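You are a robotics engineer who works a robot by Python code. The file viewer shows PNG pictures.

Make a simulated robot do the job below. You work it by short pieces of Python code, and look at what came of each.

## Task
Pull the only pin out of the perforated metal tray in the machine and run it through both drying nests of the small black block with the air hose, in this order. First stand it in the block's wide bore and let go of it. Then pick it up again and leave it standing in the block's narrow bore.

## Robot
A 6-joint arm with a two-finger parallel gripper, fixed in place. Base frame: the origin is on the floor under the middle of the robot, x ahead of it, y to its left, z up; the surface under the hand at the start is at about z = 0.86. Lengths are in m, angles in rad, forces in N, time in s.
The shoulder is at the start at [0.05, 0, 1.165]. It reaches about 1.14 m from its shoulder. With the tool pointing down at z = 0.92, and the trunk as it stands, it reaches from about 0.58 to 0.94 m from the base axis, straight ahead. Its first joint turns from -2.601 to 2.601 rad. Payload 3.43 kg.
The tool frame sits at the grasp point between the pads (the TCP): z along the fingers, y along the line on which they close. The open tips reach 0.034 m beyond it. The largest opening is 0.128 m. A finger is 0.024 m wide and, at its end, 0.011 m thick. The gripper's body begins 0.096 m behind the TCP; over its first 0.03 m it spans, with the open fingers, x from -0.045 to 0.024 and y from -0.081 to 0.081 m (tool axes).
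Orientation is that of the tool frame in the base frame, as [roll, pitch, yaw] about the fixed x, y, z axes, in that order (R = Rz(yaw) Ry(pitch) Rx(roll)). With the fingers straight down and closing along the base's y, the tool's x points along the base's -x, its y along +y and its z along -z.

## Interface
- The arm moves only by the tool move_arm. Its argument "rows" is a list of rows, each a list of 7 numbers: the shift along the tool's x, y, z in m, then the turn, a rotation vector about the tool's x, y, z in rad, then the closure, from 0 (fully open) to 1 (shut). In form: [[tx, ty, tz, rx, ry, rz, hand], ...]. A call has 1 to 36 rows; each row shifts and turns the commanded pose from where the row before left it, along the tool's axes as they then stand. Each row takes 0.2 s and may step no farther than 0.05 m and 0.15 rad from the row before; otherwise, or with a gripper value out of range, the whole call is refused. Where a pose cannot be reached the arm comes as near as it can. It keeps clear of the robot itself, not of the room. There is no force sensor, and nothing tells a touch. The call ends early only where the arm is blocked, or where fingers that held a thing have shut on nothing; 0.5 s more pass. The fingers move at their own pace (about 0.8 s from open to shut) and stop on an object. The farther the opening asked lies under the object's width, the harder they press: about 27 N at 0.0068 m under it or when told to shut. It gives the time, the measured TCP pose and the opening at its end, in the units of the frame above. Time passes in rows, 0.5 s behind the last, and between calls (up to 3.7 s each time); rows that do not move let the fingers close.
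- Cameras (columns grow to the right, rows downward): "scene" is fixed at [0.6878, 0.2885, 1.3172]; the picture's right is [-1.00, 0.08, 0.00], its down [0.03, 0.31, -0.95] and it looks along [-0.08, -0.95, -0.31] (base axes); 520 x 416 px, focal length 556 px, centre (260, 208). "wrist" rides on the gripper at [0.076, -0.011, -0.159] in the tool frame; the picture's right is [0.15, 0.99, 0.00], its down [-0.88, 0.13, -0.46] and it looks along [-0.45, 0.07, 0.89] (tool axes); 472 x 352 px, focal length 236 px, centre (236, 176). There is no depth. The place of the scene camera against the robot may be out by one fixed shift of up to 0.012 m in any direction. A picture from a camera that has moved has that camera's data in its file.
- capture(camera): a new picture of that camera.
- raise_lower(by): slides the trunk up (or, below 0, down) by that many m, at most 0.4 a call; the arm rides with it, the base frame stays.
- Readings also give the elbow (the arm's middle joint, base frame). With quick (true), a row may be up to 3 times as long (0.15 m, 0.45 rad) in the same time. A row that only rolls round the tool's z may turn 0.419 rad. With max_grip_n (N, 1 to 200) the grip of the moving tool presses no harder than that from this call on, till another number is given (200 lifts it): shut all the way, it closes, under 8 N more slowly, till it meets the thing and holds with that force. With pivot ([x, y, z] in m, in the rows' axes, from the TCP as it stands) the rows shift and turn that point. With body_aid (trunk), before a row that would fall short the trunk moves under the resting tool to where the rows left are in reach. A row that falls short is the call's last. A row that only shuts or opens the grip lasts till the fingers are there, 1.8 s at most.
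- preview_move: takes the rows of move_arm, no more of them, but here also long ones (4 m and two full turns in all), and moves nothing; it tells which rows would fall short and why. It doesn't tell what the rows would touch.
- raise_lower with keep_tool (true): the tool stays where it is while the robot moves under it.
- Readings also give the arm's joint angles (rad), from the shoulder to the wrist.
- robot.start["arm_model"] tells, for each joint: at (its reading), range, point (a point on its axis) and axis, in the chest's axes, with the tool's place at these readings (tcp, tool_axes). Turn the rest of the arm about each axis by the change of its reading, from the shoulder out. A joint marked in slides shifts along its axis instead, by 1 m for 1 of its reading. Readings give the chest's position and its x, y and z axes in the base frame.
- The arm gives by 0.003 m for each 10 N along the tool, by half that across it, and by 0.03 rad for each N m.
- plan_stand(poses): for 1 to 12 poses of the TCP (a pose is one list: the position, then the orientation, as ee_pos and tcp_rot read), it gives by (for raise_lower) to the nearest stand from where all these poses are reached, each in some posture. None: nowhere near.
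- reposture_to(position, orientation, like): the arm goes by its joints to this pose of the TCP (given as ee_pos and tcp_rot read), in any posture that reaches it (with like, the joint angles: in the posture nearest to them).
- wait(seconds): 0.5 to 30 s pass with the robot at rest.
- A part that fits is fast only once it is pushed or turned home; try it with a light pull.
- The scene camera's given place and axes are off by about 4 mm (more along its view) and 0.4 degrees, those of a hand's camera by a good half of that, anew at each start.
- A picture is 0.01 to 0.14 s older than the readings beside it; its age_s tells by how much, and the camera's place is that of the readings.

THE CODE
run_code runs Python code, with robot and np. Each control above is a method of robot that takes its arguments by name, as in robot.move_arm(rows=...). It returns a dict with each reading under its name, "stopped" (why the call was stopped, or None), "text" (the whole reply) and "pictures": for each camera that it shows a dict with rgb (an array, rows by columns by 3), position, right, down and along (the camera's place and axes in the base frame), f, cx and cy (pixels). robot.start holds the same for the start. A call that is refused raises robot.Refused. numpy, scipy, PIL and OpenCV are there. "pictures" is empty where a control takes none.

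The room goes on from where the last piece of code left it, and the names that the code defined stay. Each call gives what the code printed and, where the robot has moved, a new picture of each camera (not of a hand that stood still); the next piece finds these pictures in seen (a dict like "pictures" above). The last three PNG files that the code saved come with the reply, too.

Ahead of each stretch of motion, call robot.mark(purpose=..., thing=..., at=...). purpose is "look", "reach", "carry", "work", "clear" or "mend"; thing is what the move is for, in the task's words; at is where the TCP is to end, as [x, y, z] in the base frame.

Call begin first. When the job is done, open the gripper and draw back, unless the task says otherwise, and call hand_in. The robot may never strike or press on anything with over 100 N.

Request:
begin()

```text
The code runs in /workdir/runs/start0.
clock: 0.0
ee_pos: [0.3079, -0.5069, 1.1807]
tcp_rot: [-3.141, 0.001, -3.141]
gripper_width: 0.1282
joint angles: [1.1, 2.002, 0.0, 0.106, 0.0, -2.002, -1.1]
elbow: [0.2646, -0.4244, 1.3857]
trunk travel left (down, up): [-0.64, 0.07]
chest position: [-0.0002, 0.0001, 1.1645]
chest axes: [[1.0, 0.0002, 0.0002], [-0.0002, 1.0, 0.0], [-0.0002, 0.0, 1.0]]
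at 0 s; pictures: scene, wrist
```

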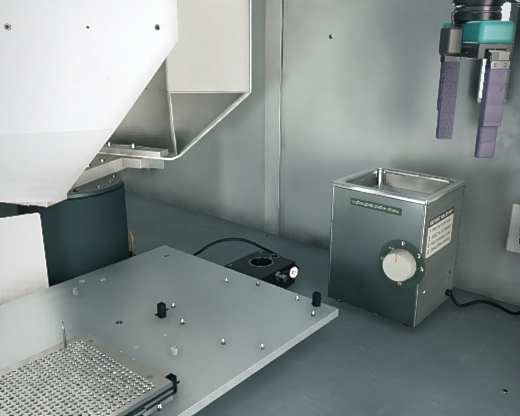

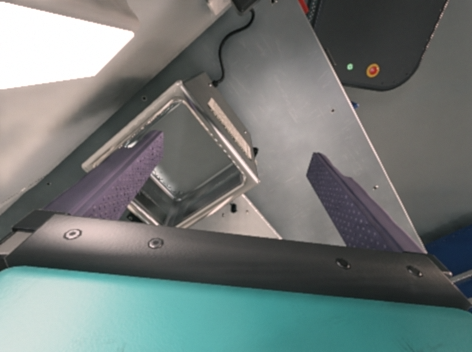

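```python
import numpy as np, cv2
from PIL import Image
s=robot.start
for k,v in s.items():
    if k!='pictures': print(k,v)
for c,p in s['pictures'].items():
    print(c,{k:v for k,v in p.items() if k!='rgb'})
def crop(p,x0,y0,x1,y1,sc,name):
    im=Image.fromarray(np.asarray(p['rgb']).astype(np.uint8)).crop((x0,y0,x1,y1)).resize(((x1-x0)*sc,(y1-y0)*sc),Image.BICUBIC); im.save(name)
sc0=s['pictures']['scene']
crop(sc0,0,0,520,416,2,'a.png')
crop(sc0,200,220,330,310,8,'b.png')
crop(sc0,0,290,200,416,5,'c.png')
```

```text
stopped None
text clock: 0.0
ee_pos: [0.3079, -0.5069, 1.1807]
tcp_rot: [-3.141, 0.001, -3.141]
gripper_width: 0.1282
joint angles: [1.1, 2.002, 0.0, 0.106, 0.0, -2.002, -1.1]
elbow: [0.2646, -0.4244, 1.3857]
trunk travel left (down, up): [-0.64, 0.07]
chest position: [-0.0002, 0.0001, 1.1645]
chest axes: [[1.0, 0.0002, 0.0002], [-0.0002, 1.0, 0.0], [-0.0002, 0.0, 1.0]]
clock 0.0
ee_pos [0.3079, -0.5069, 1.1807]
tcp_rot [-3.141, 0.001, -3.141]
gripper_width 0.1282
joint angles [1.1, 2.002, 0.0, 0.106, 0.0, -2.002, -1.1]
elbow [0.2646, -0.4244, 1.3857]
trunk travel left (down, up) [-0.64, 0.07]
chest position [-0.0002, 0.0001, 1.1645]
chest axes [[1.0, 0.0002, 0.0002], [-0.0002, 1.0, 0.0], [-0.0002, 0.0, 1.0]]
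arm_model {'at': [1.09903, 2.00189, 0.0, 0.10681, 0.0, -2.00172, -1.09921], 'range': [[-2.56563, 2.56563], [0.66323, 2.40855], [0.0, 0.0], [0.0, 0.38397], [-2.86234, 2.86234], [-2.00713, 2.00713], [-3.00197, 3.00197]], 'point': [[0.0502, 0.0, -0.1299], [0.0502, 0.0, 0.0001], [0.2154, -0.3237, 0.1672], [0.2677, -0.4263, 0.2202], [0.2677, -0.4263, 0.2202], [0.309, -0.5072, 0.262], [0.309, -0.5072, 0.197]], 'axis': [[-0.0002, 0.0, -1.0], [-0.8908, -0.4544, 0.0002], [0.0, 0.0, 0.0], [0.4129, -0.8093, 0.4177], [0.4129, -0.8093, 0.4177], [-0.8908, -0.4544, 0.0002], [-0.0002, -0.0001, -1.0]], 'slides': [False, False, False, True, False, False, False], 'tcp': [0.3089, -0.5072, 0.016], 'tool_axes': [[-1.0, -0.0001, 0.0002], [-0.0001, 1.0, -0.0001], [-0.0002, -0.0001, -1.0]]}
scene {'position': array([0.6878, 0.2885, 1.3172]), 'right': array([-0.9967,  0.0807,  0.    ]), 'down': array([ 0.0253,  0.3123, -0.9497]), 'along': array([-0.0766, -0.9466, -0.3133]), 'f': 555.8, 'cx': 260.0, 'cy': 208.0, 'age_s': 0.073}
wrist {'position': array([ 0.2319, -0.5197,  1.3393]), 'right': array([-1.463e-01,  9.893e-01,  6.000e-04]), 'down': array([0.8814, 0.1301, 0.454 ]), 'along': array([ 0.4491,  0.0669, -0.891 ]), 'f': 235.7, 'cx': 236.0, 'cy': 176.0, 'age_s': 0.039}
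at 0 s; pictures: a.png, b.png, c.png
```

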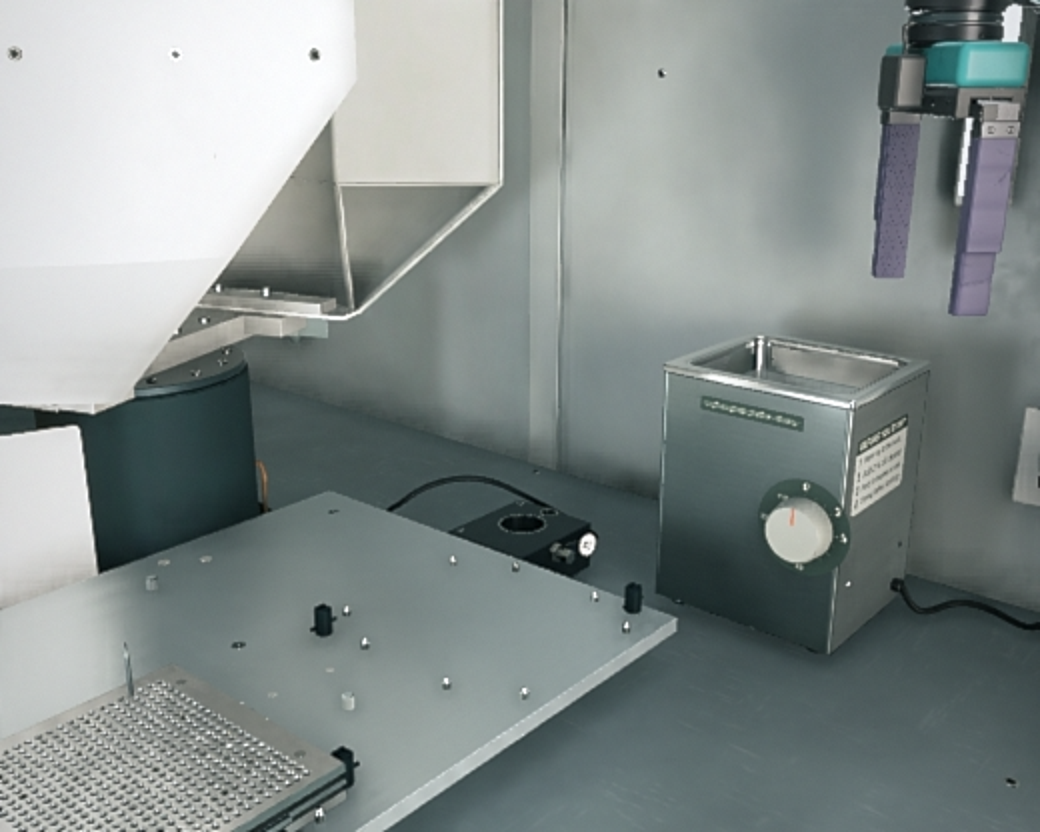

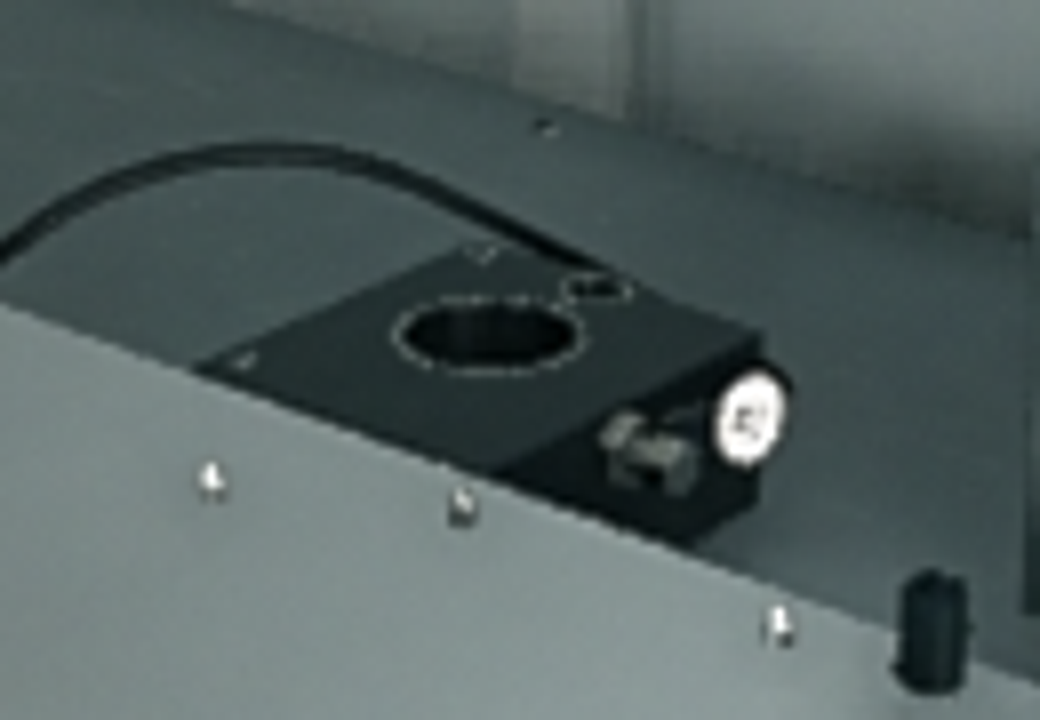

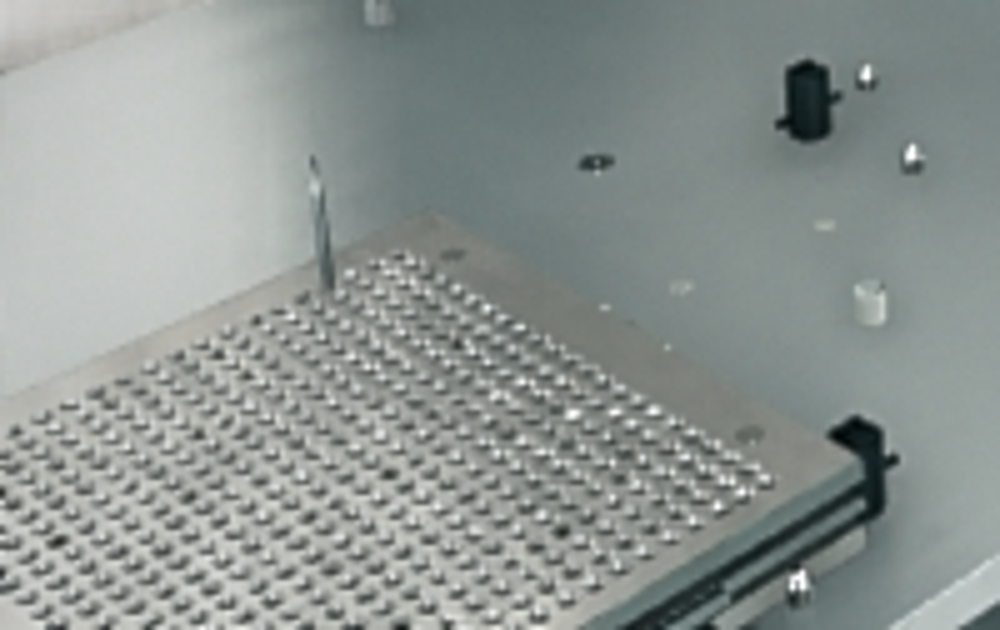

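```python
def cap(cam,n=6):
    ims=[]
    for i in range(n):
        r=robot.capture(camera=cam); p=r['pictures'][cam]; ims.append(np.asarray(p['rgb']).astype(float))
    p=dict(p); p['rgb']=np.mean(ims,0); p['sd']=np.std(ims,0).mean(); p['r']={k:v for k,v in r.items() if k!='pictures'}
    return p
S0=cap('scene'); W0=cap('wrist')
print(S0['sd'],W0['sd'],S0['r'])
crop(W0,0,0,472,352,3,'a.png')
crop(S0,40,305,100,365,16,'b.png')
crop(S0,0,100,220,320,5,'c.png')
```

```text
0.686235939051248 3.0376947713900773 {'stopped': None, 'text': 'taken', 'taken': ''}
at 0 s; pictures: a.png, b.png, c.png
```

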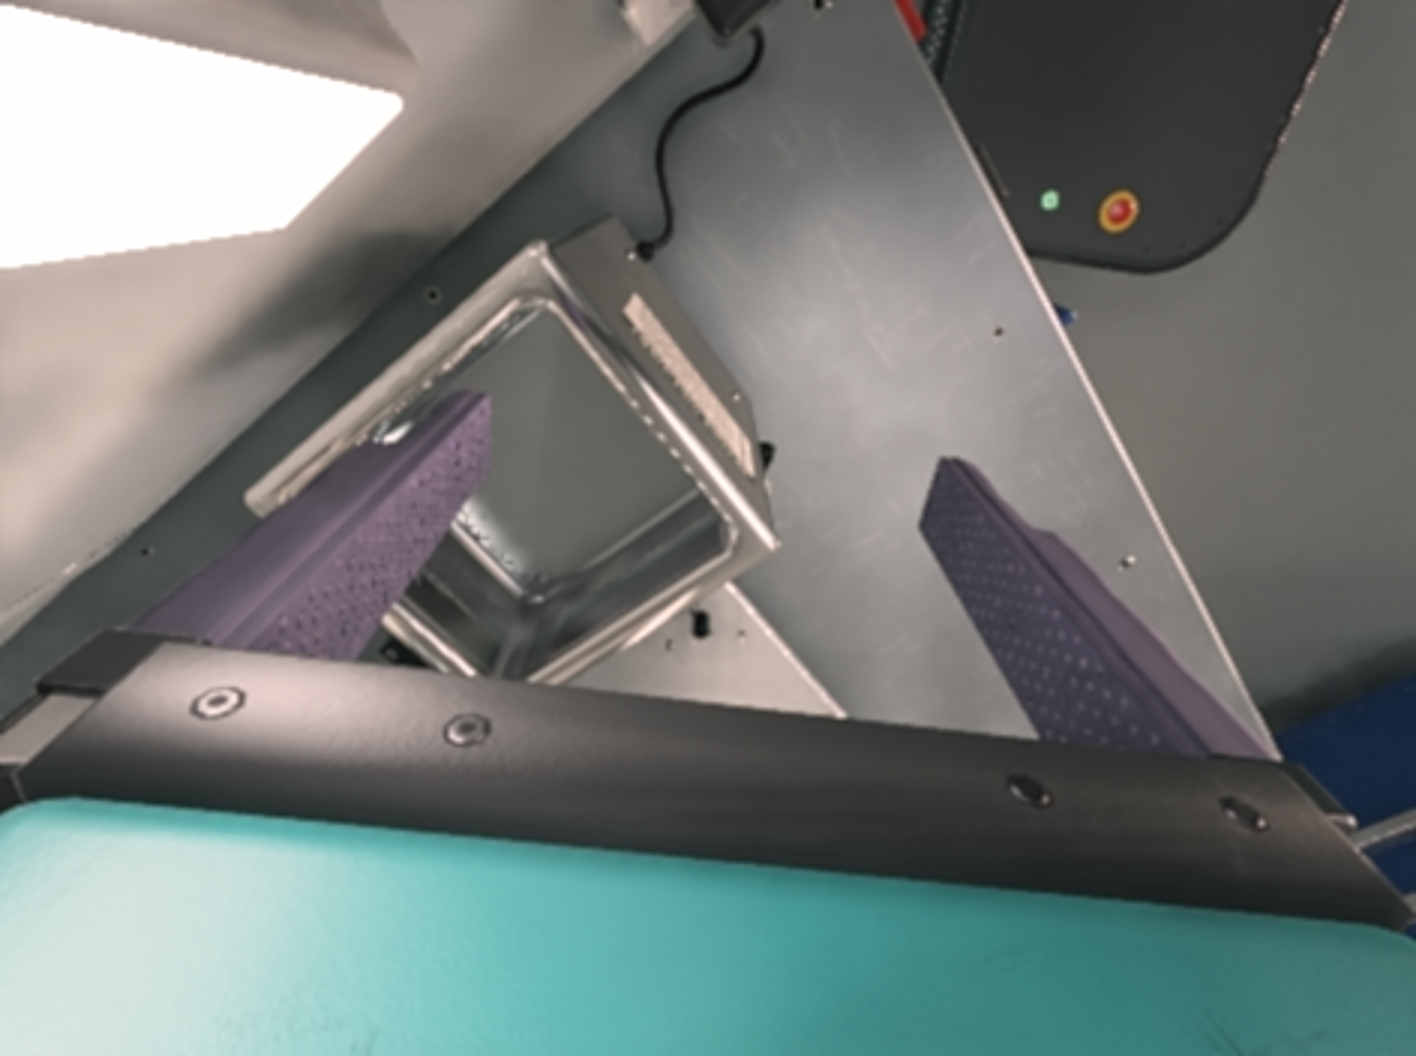

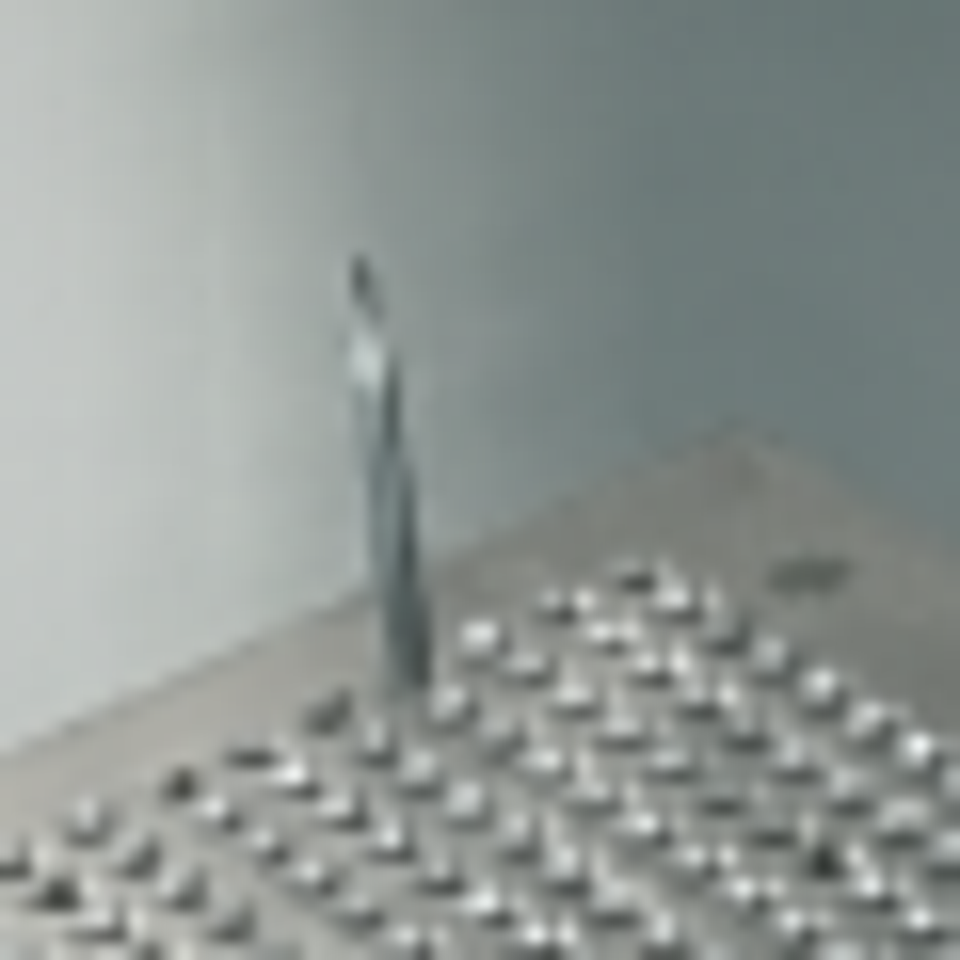

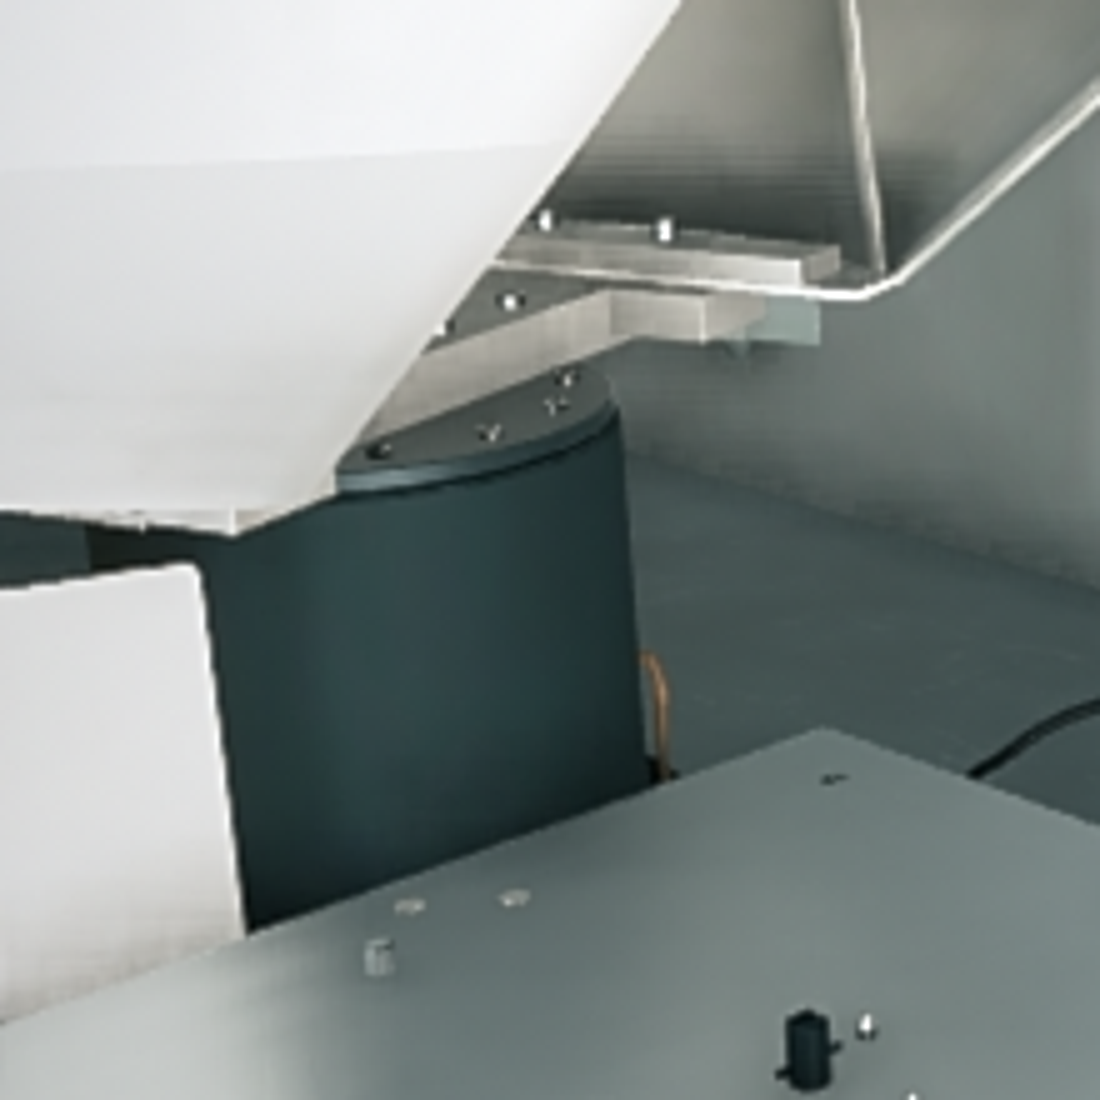

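```python
def ray(p,u,v):
    d=np.array(p['along'])+np.array(p['right'])*(u-p['cx'])/p['f']+np.array(p['down'])*(v-p['cy'])/p['f']
    return np.array(p['position'],float),d/np.linalg.norm(d)
def atz(p,u,v,z):
    o,d=ray(p,u,v); return o+d*(z-o[2])/d[2]
def proj(p,X):
    d=np.array(X)-p['position']; z=d@p['along']
    return np.array([p['cx']+p['f']*(d@p['right'])/z,p['cy']+p['f']*(d@p['down'])/z])
def tri(obs):
    A=np.zeros((3,3));b=np.zeros(3)
    for p,u,v in obs:
        o,d=ray(p,u,v);M=np.eye(3)-np.outer(d,d);A+=M;b+=M@o
    X=np.linalg.solve(A,b)
    return X,[np.round(proj(p,X)-[u,v],1) for p,u,v in obs]
np.set_printoptions(precision=4,suppress=True)
print('post',tri([(S0,316.5,299),(W0,233.7,208)]))
print('cleaner near corner',tri([(S0,425.5,202),(W0,259.5,182)]))
print('cleaner right corner',tri([(S0,464.5,181),(W0,180,81)]))
print('cleaner far corner',tri([(S0,380.5,168),(W0,82,165)]))
print('screw',tri([(S0,505.5,391),(W0,333,110.3)]))
print('cable',tri([(S0,448,292),(W0,215,83)]))
print('pin',tri([(S0,313,313.5),(W0,247.3,211.5)]))
for z in (0.93,0.95,0.97,0.99): print(z,atz(S0,65.6,348.5,z),atz(S0,338.5,309.5,z),atz(S0,165,245.5,z),atz(S0,180,416,z))
for z in (0.88,0.89,0.9): print(z,atz(S0,261,262,z),atz(S0,274.5,256,z))
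print(proj(S0,[0.3079,-0.5069+0.07,1.1467]),proj(S0,[0.3079,-0.5069-0.07,1.1467]))
```

```text
post (array([ 0.5334, -0.4821,  0.9072]), [array([2.1, 1.5]), array([-1. ,  1.6])])
cleaner near corner (array([ 0.3777, -0.4691,  1.0671]), [array([2.7, 1.3]), array([-1.9,  2.7])])
cleaner right corner (array([ 0.269 , -0.5782,  1.0671]), [array([3. , 0.9]), array([-2.6,  4. ])])
cleaner far corner (array([ 0.3834, -0.696 ,  1.064 ]), [array([-0.2, -0.2]), array([ 0.2, -0.2])])
screw (array([ 0.3046, -0.3119,  0.8508]), [array([3.7, 0.6]), array([-1.8,  1.8])])
cable (array([ 0.2862, -0.5538,  0.8741]), [array([3. , 0.9]), array([-1.6,  2.4])])
pin (array([ 0.544 , -0.4497,  0.8998]), [array([2.4, 1.8]), array([-1. ,  1.7])])
0.93 [ 0.8826 -0.3384  0.93  ] [ 0.5186 -0.4101  0.93  ] [ 0.7858 -0.6753  0.93  ] [ 0.732  -0.1987  0.93  ]
0.95 [ 0.8725 -0.306   0.95  ] [ 0.5273 -0.374   0.95  ] [ 0.7807 -0.6255  0.95  ] [ 0.7297 -0.1735  0.95  ]
0.97 [ 0.8625 -0.2736  0.97  ] [ 0.536  -0.3379  0.97  ] [ 0.7756 -0.5757  0.97  ] [ 0.7274 -0.1483  0.97  ]
0.99 [ 0.8524 -0.2412  0.99  ] [ 0.5448 -0.3018  0.99  ] [ 0.7706 -0.5259  0.99  ] [ 0.7251 -0.1232  0.99  ]
0.88 [ 0.6059 -0.6991  0.88  ] [ 0.5767 -0.7262  0.88  ]
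0.89 [ 0.6078 -0.6765  0.89  ] [ 0.5793 -0.703   0.89  ]
0.9 [ 0.6097 -0.6539  0.9   ] [ 0.5818 -0.6798  0.9   ]
[491.3046 154.3624] [450.3457 135.2958]
at 0 s; pictures: none, as the robot has not moved
```

```python
from scipy.spatial.transform import Rotation as Rot, Slerp
from PIL import ImageDraw
def Rof(r): return Rot.from_euler('xyz',r['tcp_rot']).as_matrix()
RD=np.diag([-1.,1,-1])
def Rhl(head,lean,side=0):
    # heading (deg) of tool -x, lean (deg): tips go outward along heading
    return Rot.from_euler('z',head,degrees=True).as_matrix()@Rot.from_euler('x',side,degrees=True).as_matrix()@Rot.from_euler('y',-lean,degrees=True).as_matrix()@RD
R0=Rof(s);P0=np.array(s['ee_pos'])
CT={k:R0.T@W0[k] for k in('right','down','along')};CT['position']=R0.T@(W0['position']-P0)
print(CT)
def wcam(P,R):
    c={k:R@CT[k] for k in('right','down','along')};c['position']=np.array(P)+R@CT['position'];c.update(f=W0['f'],cx=236.,cy=176.);return c
pts={'pin':[0.875,-0.35,0.93],'wide':[0.60,-0.655,0.9],'nar':[0.572,-0.68,0.9],'hoodN':[0.93,-0.518,1.06],'hoodF':[0.76,-0.807,1.06],'hoodmid':[0.83,-0.45,1.17]}
def show(P,R,name):
    im=Image.fromarray(W0['rgb'].astype(np.uint8)).resize((944,704));d=ImageDraw.Draw(im);c=wcam(P,R)
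    for k,X in pts.items():
        u,v=proj(c,X)*2;d.ellipse([u-4,v-4,u+4,v+4],fill='red');d.text((u+5,v),k,fill='yellow')
    im.save(name)
show([0.55,-0.42,1.17],Rhl(-25,25),'a.png')
show([0.60,-0.42,1.15],Rhl(-35,25),'b.png')
def eul(R): return list(Rot.from_matrix(R).as_euler('xyz'))
for l in (0,10,20,30):
    print(l,robot.plan_stand(poses=[[0.875,-0.35,0.98]+eul(Rhl(-25,l))])['text'])
```

```text
{'right': array([ 0.1457,  0.9894, -0.0013]), 'down': array([-0.8819,  0.1293, -0.4532]), 'along': array([-0.4482,  0.0672,  0.8914]), 'position': array([ 0.0758, -0.0128, -0.1587])}
0 by: None
10 by: None
20 by: 0.0
30 by: 0.0
at 0 s; pictures: scene, wrist, a.png, b.png
```

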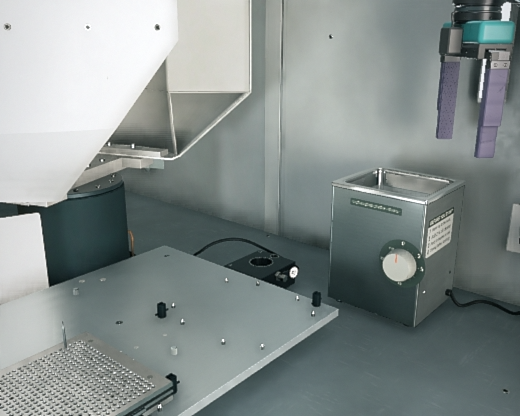

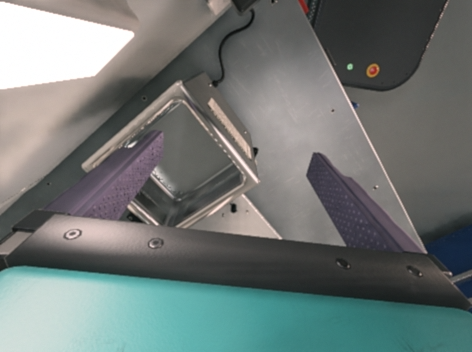

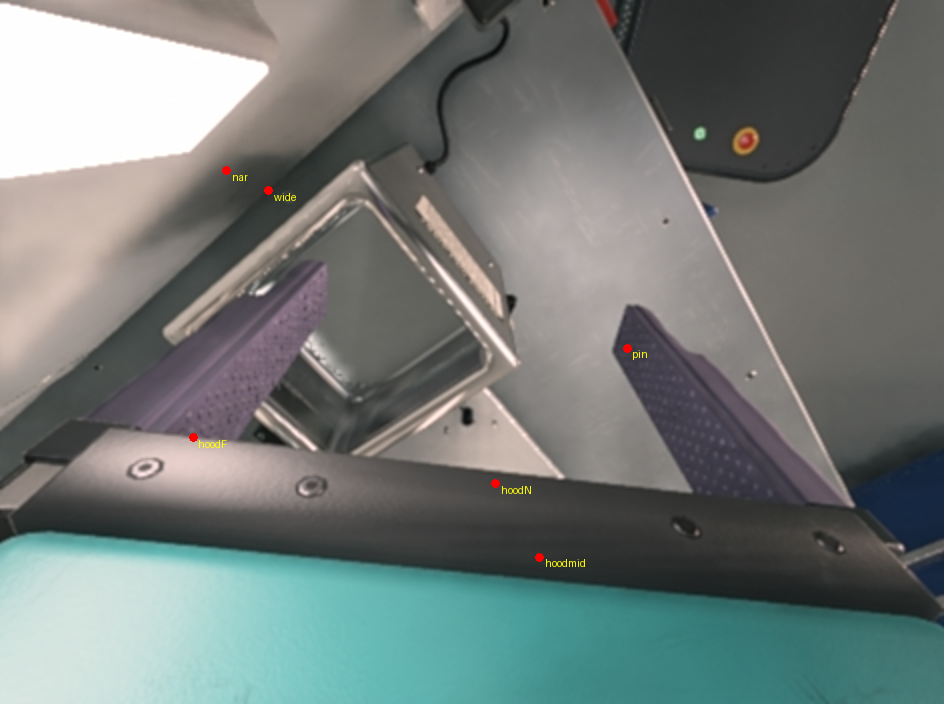

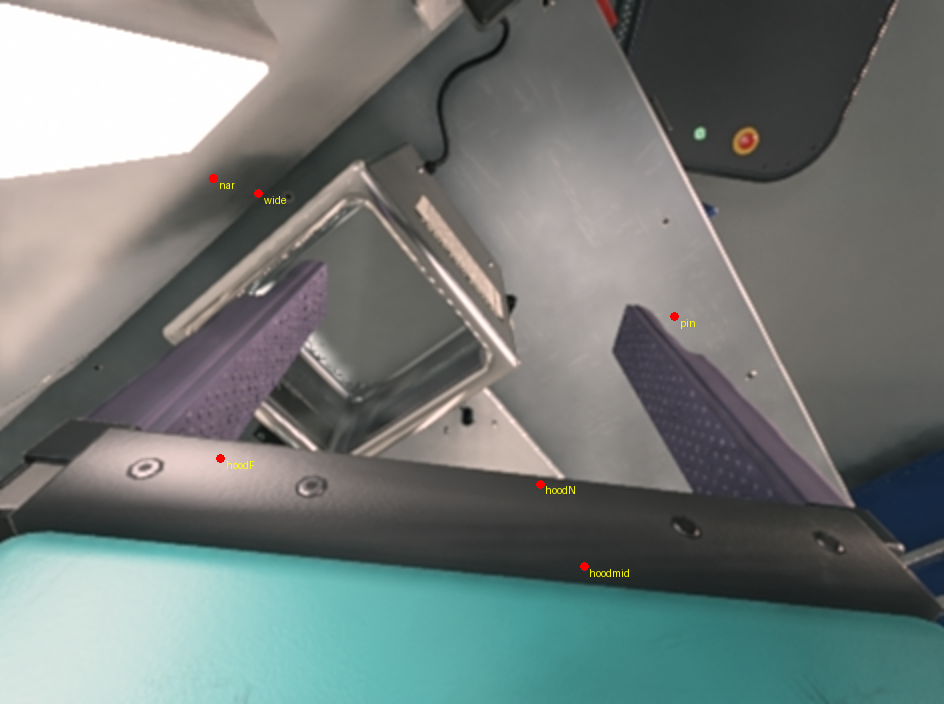

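```python
cur={'P':P0.copy(),'R':R0.copy(),'g':0.0}
def rows_from(poses,P=None,R=None):
    P=cur['P'] if P is None else P;R=cur['R'] if R is None else R;rows=[]
    for Q,S,g in poses:
        rows.append([float(x) for x in list(R.T@(np.array(Q)-P))+list(Rot.from_matrix(R.T@S).as_rotvec())+[g]]);P=np.array(Q);R=S
    return rows
def line(Q,S,g,n,P=None,R=None,g0=None,ease=True):
    P=cur['P'] if P is None else np.array(P);R=cur['R'] if R is None else R;g0=cur['g'] if g0 is None else g0
    sl=Slerp([0,1],Rot.from_matrix([R,S]));out=[]
    for i in range(1,n+1):
        t=i/n
        if ease: t=0.35*t+0.65*(3*t*t-2*t**3)
        t=min(t,1)
        out.append((P+(np.array(Q)-P)*t,sl(t).as_matrix(),g0+(g-g0)*t))
    return out
log=[]
def go(poses,**kw):
    r=robot.move_arm(rows=rows_from(poses),**kw)
    cur['P']=np.array(r['ee_pos']);cur['R']=Rof(r);cur['g']=poses[-1][2];log.append(r)
    print(r['text']);print('err',cur['P']-poses[-1][0],Rot.from_matrix(cur['R']@poses[-1][1].T).as_rotvec(),'stopped',r['stopped'])
    return r
A=[0.60,-0.42,1.105];RA=Rhl(-18,35)
show(A,RA,'a.png')
pl=line(A,RA,0,10)
print(robot.preview_move(rows=rows_from(pl))['text'])
```

```text
every row is in reach
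at 0 s; pictures: scene, wrist, a.png
```

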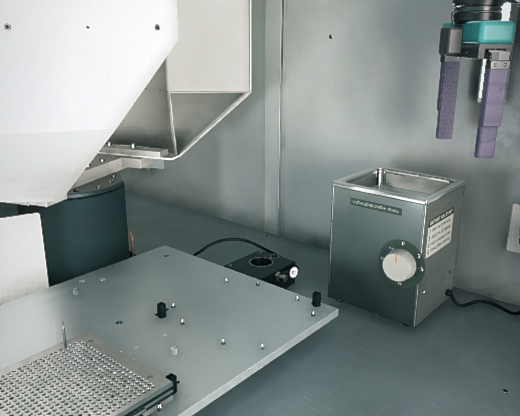

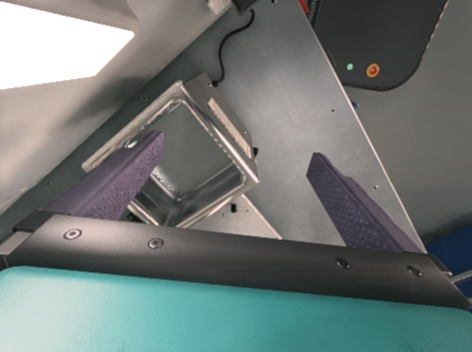

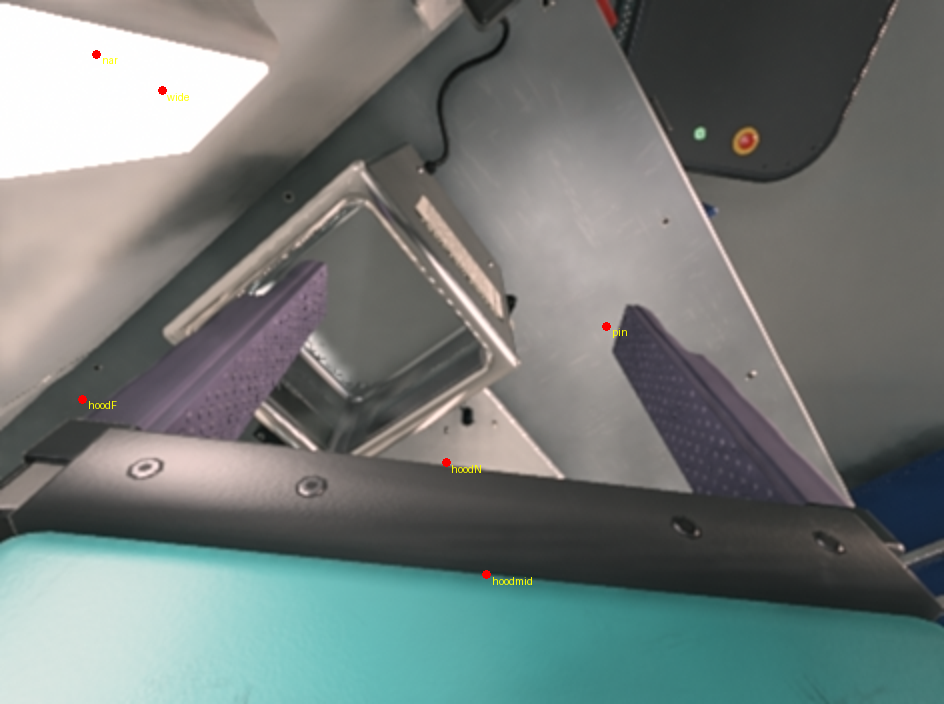

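```python
A=[0.595,-0.42,1.135];RA=Rhl(-18,37)
pl=line(A,RA,0,10)
robot.mark(purpose='reach',thing='pin in the perforated tray',at=[0.865,-0.35,0.97])
r=go(pl)
S1=cap('scene',4);W1=cap('wrist',12);P1=cur['P'].copy();R1=cur['R'].copy()
crop(W1,0,0,472,352,3,'a.png');crop(S1,0,0,520,416,2,'b.png')
```

```text
clock: 2.5
ee_pos: [0.5949, -0.4198, 1.1331]
tcp_rot: [3.14, 0.645, 2.826]
gripper_width: 0.1282
joint angles: [0.745, 1.862, 0.0, 0.056, 0.264, -1.272, -0.428]
elbow: [0.3841, -0.3054, 1.3018]
joints allow a turn about the tool's z of: [3.316, -2.443]
trunk travel left (down, up): [-0.64, 0.07]
chest position: [-0.0002, 0.0002, 1.1645]
chest axes: [[1.0, 0.0002, 0.0001], [-0.0002, 1.0, -0.0001], [-0.0001, 0.0001, 1.0]]
err [-0.0001  0.0002 -0.0019] [ 0.0014  0.0003 -0.0005] stopped None
at 3 s; pictures: scene, wrist, a.png, b.png
```

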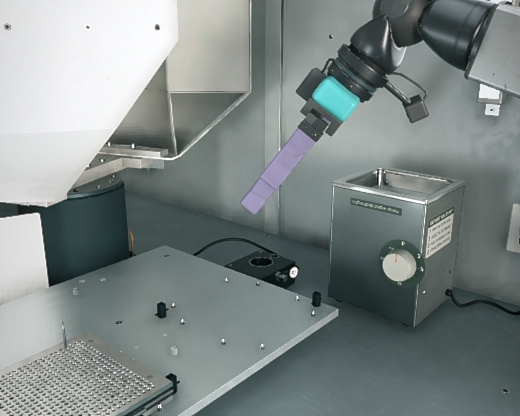

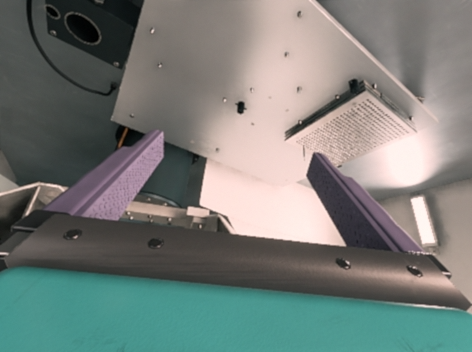

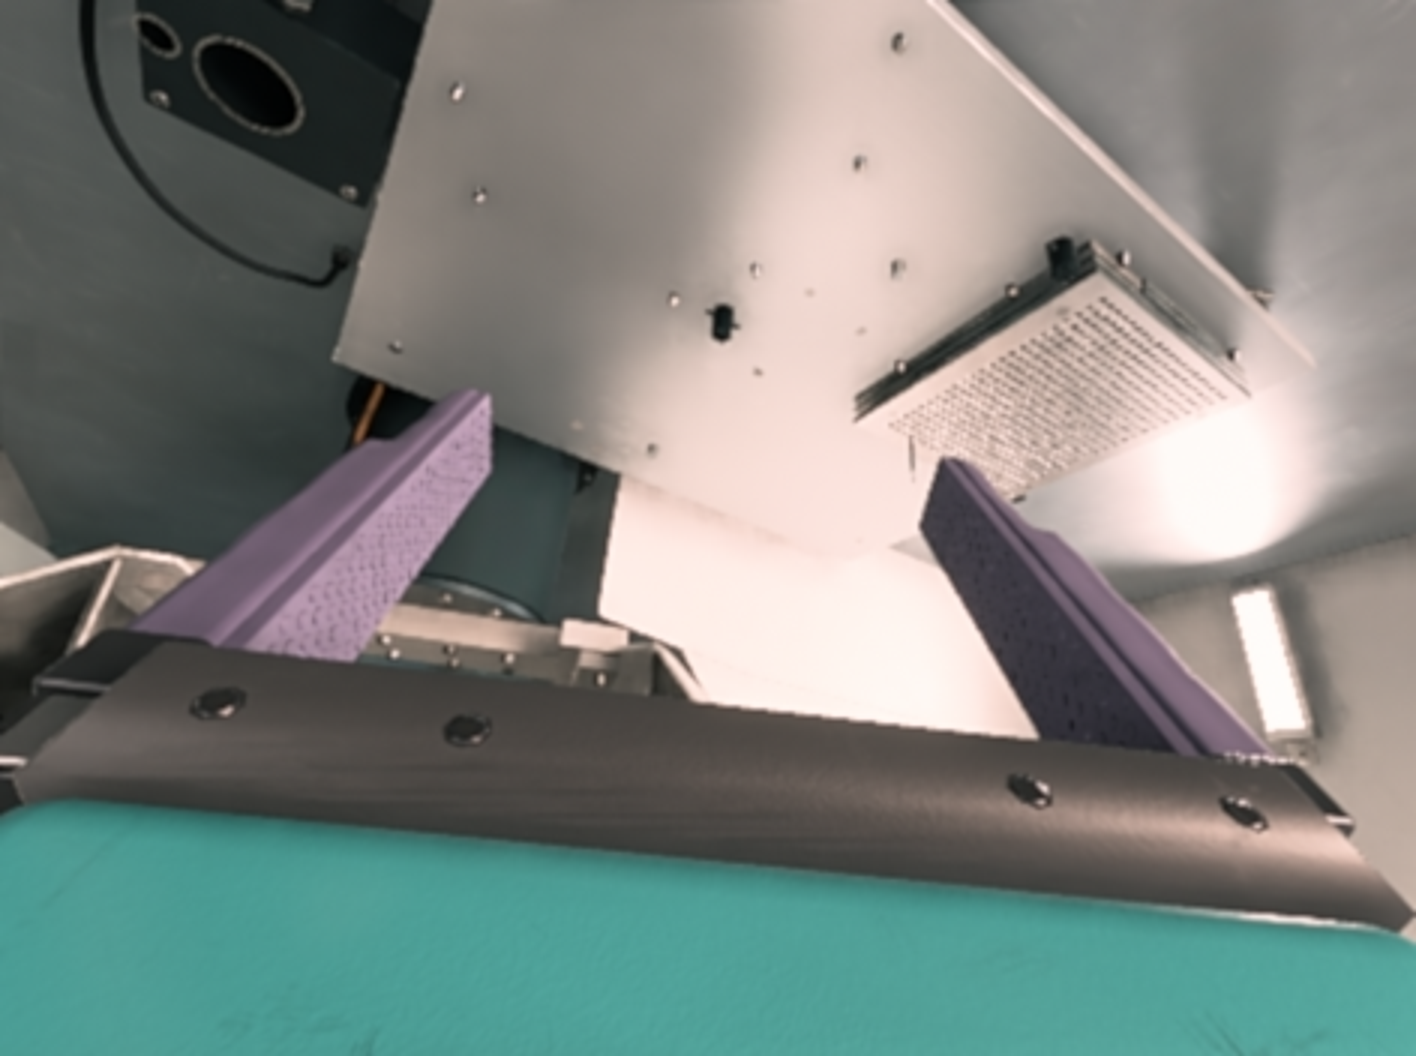

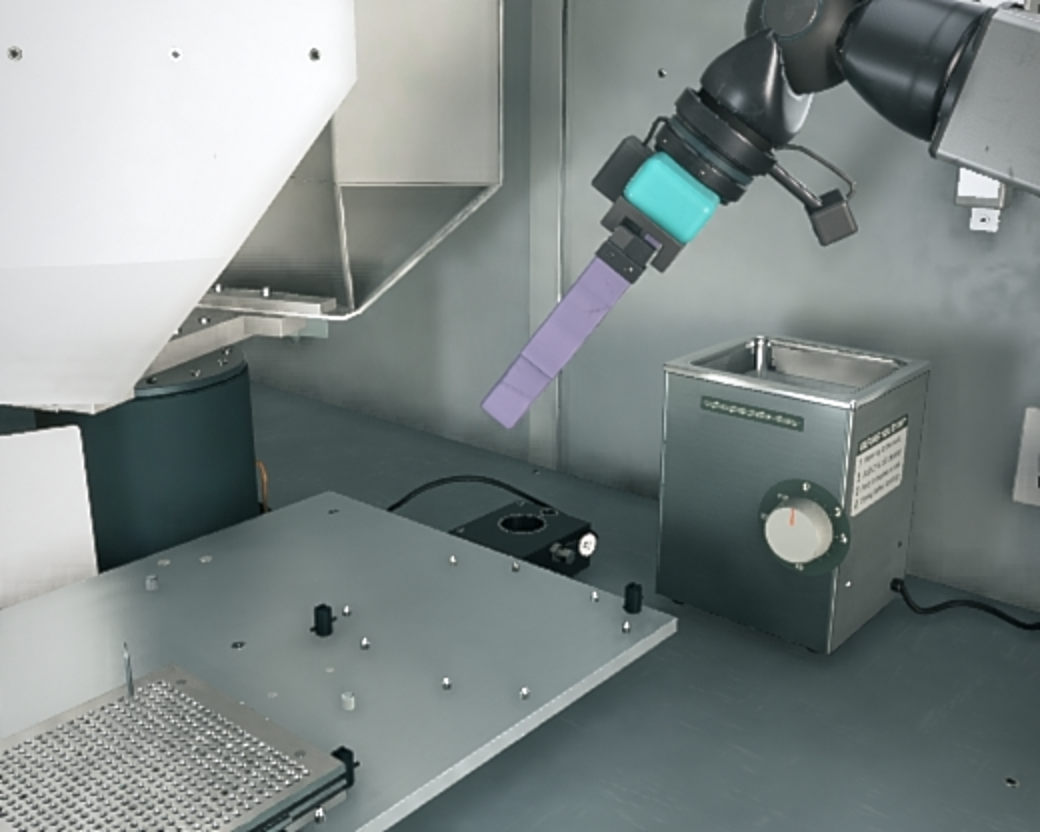

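```python
def crop(p,x0,y0,x1,y1,sc,name,gain=None,marks=None,grid=10):
    a=np.asarray(p['rgb']).astype(np.float32)[y0:y1,x0:x1]
    if gain is not None:
        lo,hi=gain if gain!='auto' else (np.percentile(a,0.2),np.percentile(a,99.8))
        a=(a-lo)/(hi-lo)*255
    a=np.clip(cv2.resize(a,None,fx=sc,fy=sc,interpolation=cv2.INTER_CUBIC),0,255).astype(np.uint8)
    im=Image.fromarray(a);d=ImageDraw.Draw(im)
    if marks is not None:
        for m in marks:
            u=(m[0]-x0)*sc;v=(m[1]-y0)*sc;d.ellipse([u-1.5,v-1.5,u+1.5,v+1.5],fill='red')
    im.save(name)
crop(W1,30,0,140,80,10,'a.png',gain=(0,130));crop(W1,270,115,330,175,16,'b.png',gain='auto');crop(W1,170,190,250,245,12,'c.png')
print('pinbase',tri([(S0,65.6,348.5),(W1,303.7,145)]))
print('pintop',tri([(S0,62.5,321),(W1,304.5,161)]))
print('wide',tri([(S0,261,262),(W1,82.7,28.3)]))
print('nar',tri([(S0,274.5,256),(W1,52.7,11.5)]))
print('plate far corner',tri([(S0,165,245.5),(W1,111.3,120.3)]))
print('tray corner',tri([(S0,86,331.5),(W1,285,140.5)]))
print('hood',tri([(S0,47,207),(W1,228,216)]),tri([(S0,67,198),(W1,219,214)]))
print('hoodF',tri([(S0,175,160),(W1,38,182)]))
print('whitebox',tri([(S0,40,212.5),(W1,200,204)]))
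```

```text
pinbase (array([ 0.8856, -0.3505,  0.9208]), [array([0.8, 1.1]), array([-0.3,  0.8])])
pintop (array([ 0.8852, -0.3503,  0.9607]), [array([0.7, 1.2]), array([-0.3,  0.8])])
wide (array([ 0.6061, -0.6778,  0.8876]), [array([0.8, 0.8]), array([0. , 1.7])])
nar (array([ 0.578 , -0.7012,  0.8892]), [array([0.7, 0.7]), array([0.1, 1.7])])
plate far corner (array([ 0.7959, -0.7723,  0.8917]), [array([-0.2, -0.3]), array([ 0.1, -0.3])])
tray corner (array([ 0.8677, -0.3898,  0.9205]), [array([1.1, 1.6]), array([-0.4,  1.2])])
hood (array([ 0.9389, -0.5151,  1.063 ]), [array([-0.3, -1.1]), array([ 0.2, -0.8])]) (array([ 0.9119, -0.5285,  1.0696]), [array([0.1, 0.4]), array([-0.1,  0.3])])
hoodF (array([ 0.7743, -0.8615,  1.0517]), [array([-0.4, -2. ]), array([ 1., -2.])])
whitebox (array([ 0.9781, -0.6022,  1.0239]), [array([0.1, 0.2]), array([-0. ,  0.1])])
at 3 s; pictures: a.png, b.png, c.png
```

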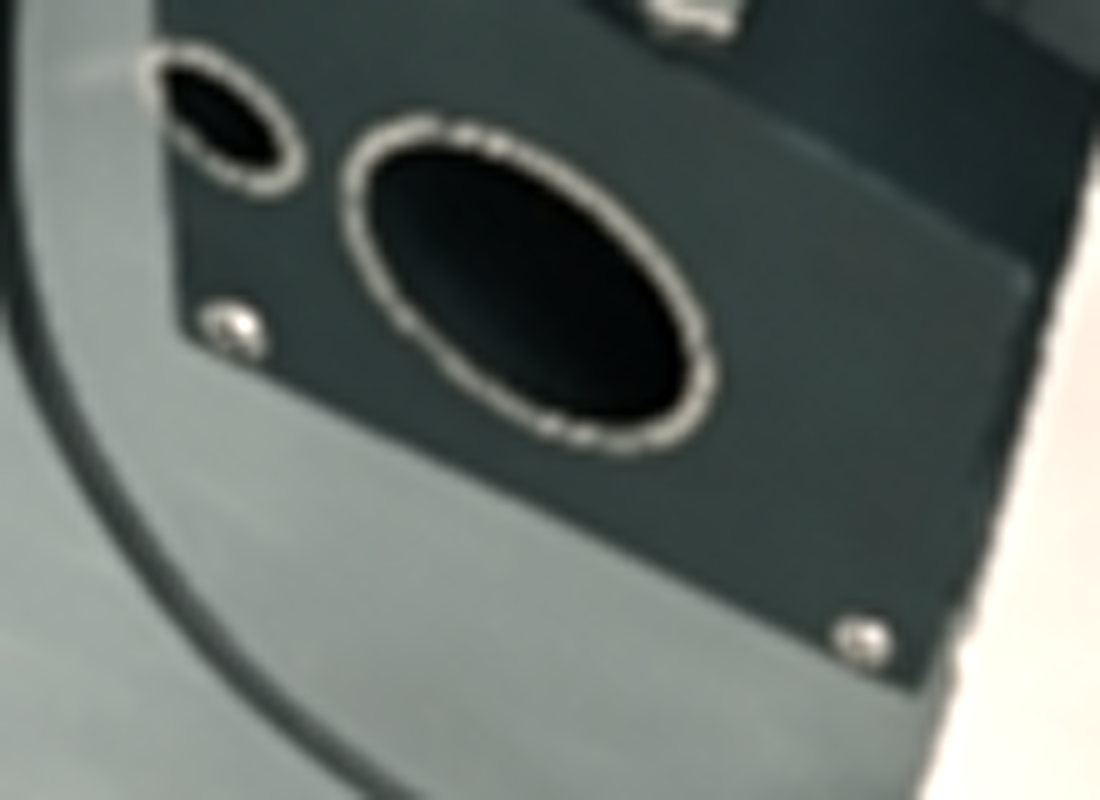

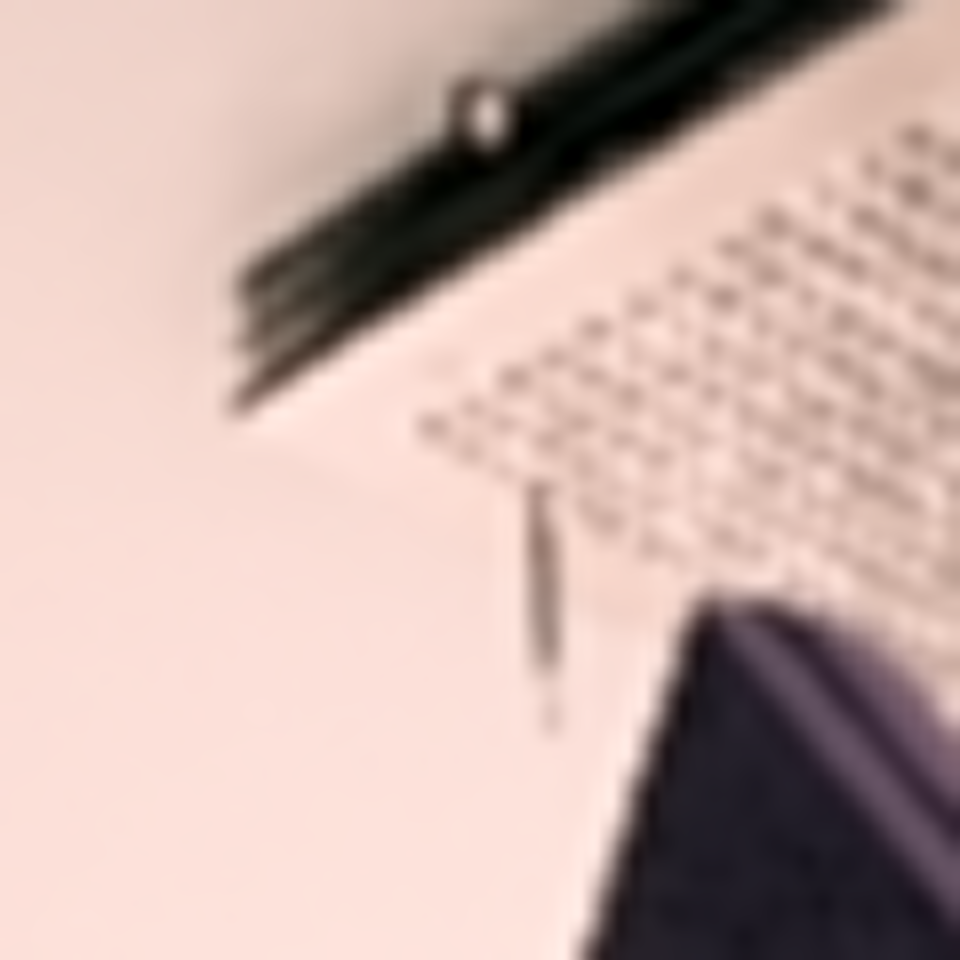

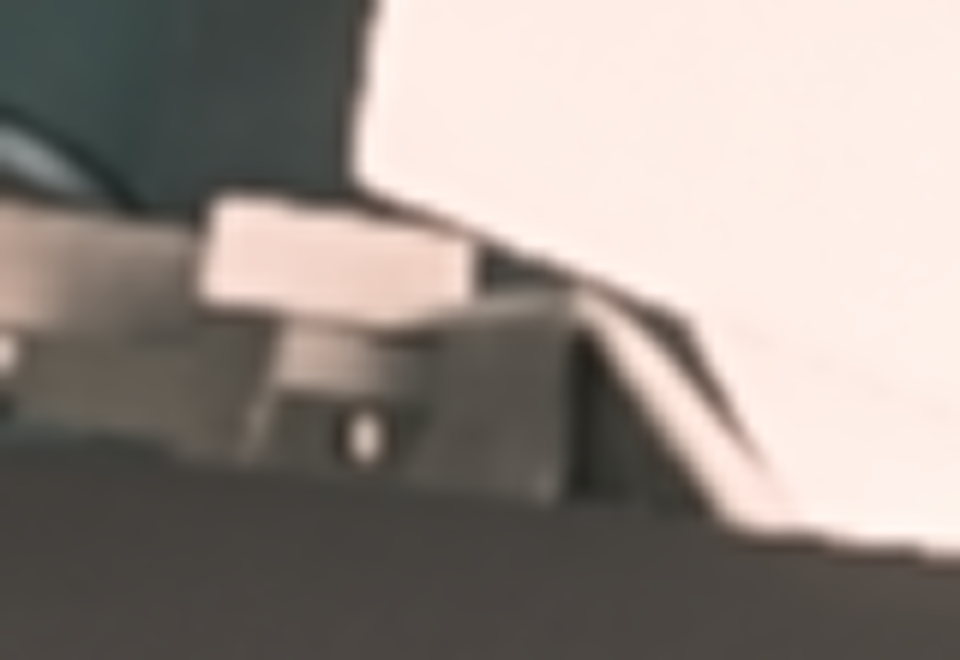

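```python
def plane(p,a,b):
    o,d1=ray(p,*a);_,d2=ray(p,*b);n=np.cross(d1,d2);return o,n/np.linalg.norm(n)
def hit(p,u,v,pl):
    o,d=ray(p,u,v);return o+d*((pl[0]-o)@pl[1])/(d@pl[1])
for e in (230,231,229):
    plw=plane(W1,(218.6,216.5),(e,233))
    print([hit(S0,u,v,plw) for u,v in [(67,195),(85,170),(110,133),(136,100),(178,40)]])
plw=plane(W1,(37,183),(0,194))
print('far',[hit(S0,u,v,plw) for u,v in [(177,158),(220,120),(250,92)]])
crop(W1,0,160,90,240,10,'a.png');crop(S0,100,0,290,200,5,'b.png');crop(S1,230,40,440,220,5,'c.png')
```

```text
[array([ 0.9114, -0.528 ,  1.0751]), array([ 0.8711, -0.4847,  1.1239]), array([ 0.8222, -0.43  ,  1.1856]), array([ 0.7808, -0.3884,  1.2322]), array([ 0.7245, -0.3265,  1.3019])]
[array([ 0.9114, -0.528 ,  1.0752]), array([ 0.8704, -0.4816,  1.1247]), array([ 0.8209, -0.4235,  1.1868]), array([ 0.7796, -0.3798,  1.2333]), array([ 0.7238, -0.3153,  1.3022])]
[array([ 0.9114, -0.5281,  1.0751]), array([ 0.8718, -0.4877,  1.1231]), array([ 0.8234, -0.4364,  1.1844]), array([ 0.7819, -0.3968,  1.2311]), array([ 0.7252, -0.3377,  1.3016])]
far [array([ 0.7677, -0.8385,  1.057 ]), array([ 0.6779, -0.8289,  1.1355]), array([ 0.6173, -0.8286,  1.1903])]
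at 3 s; pictures: a.png, b.png, c.png
```

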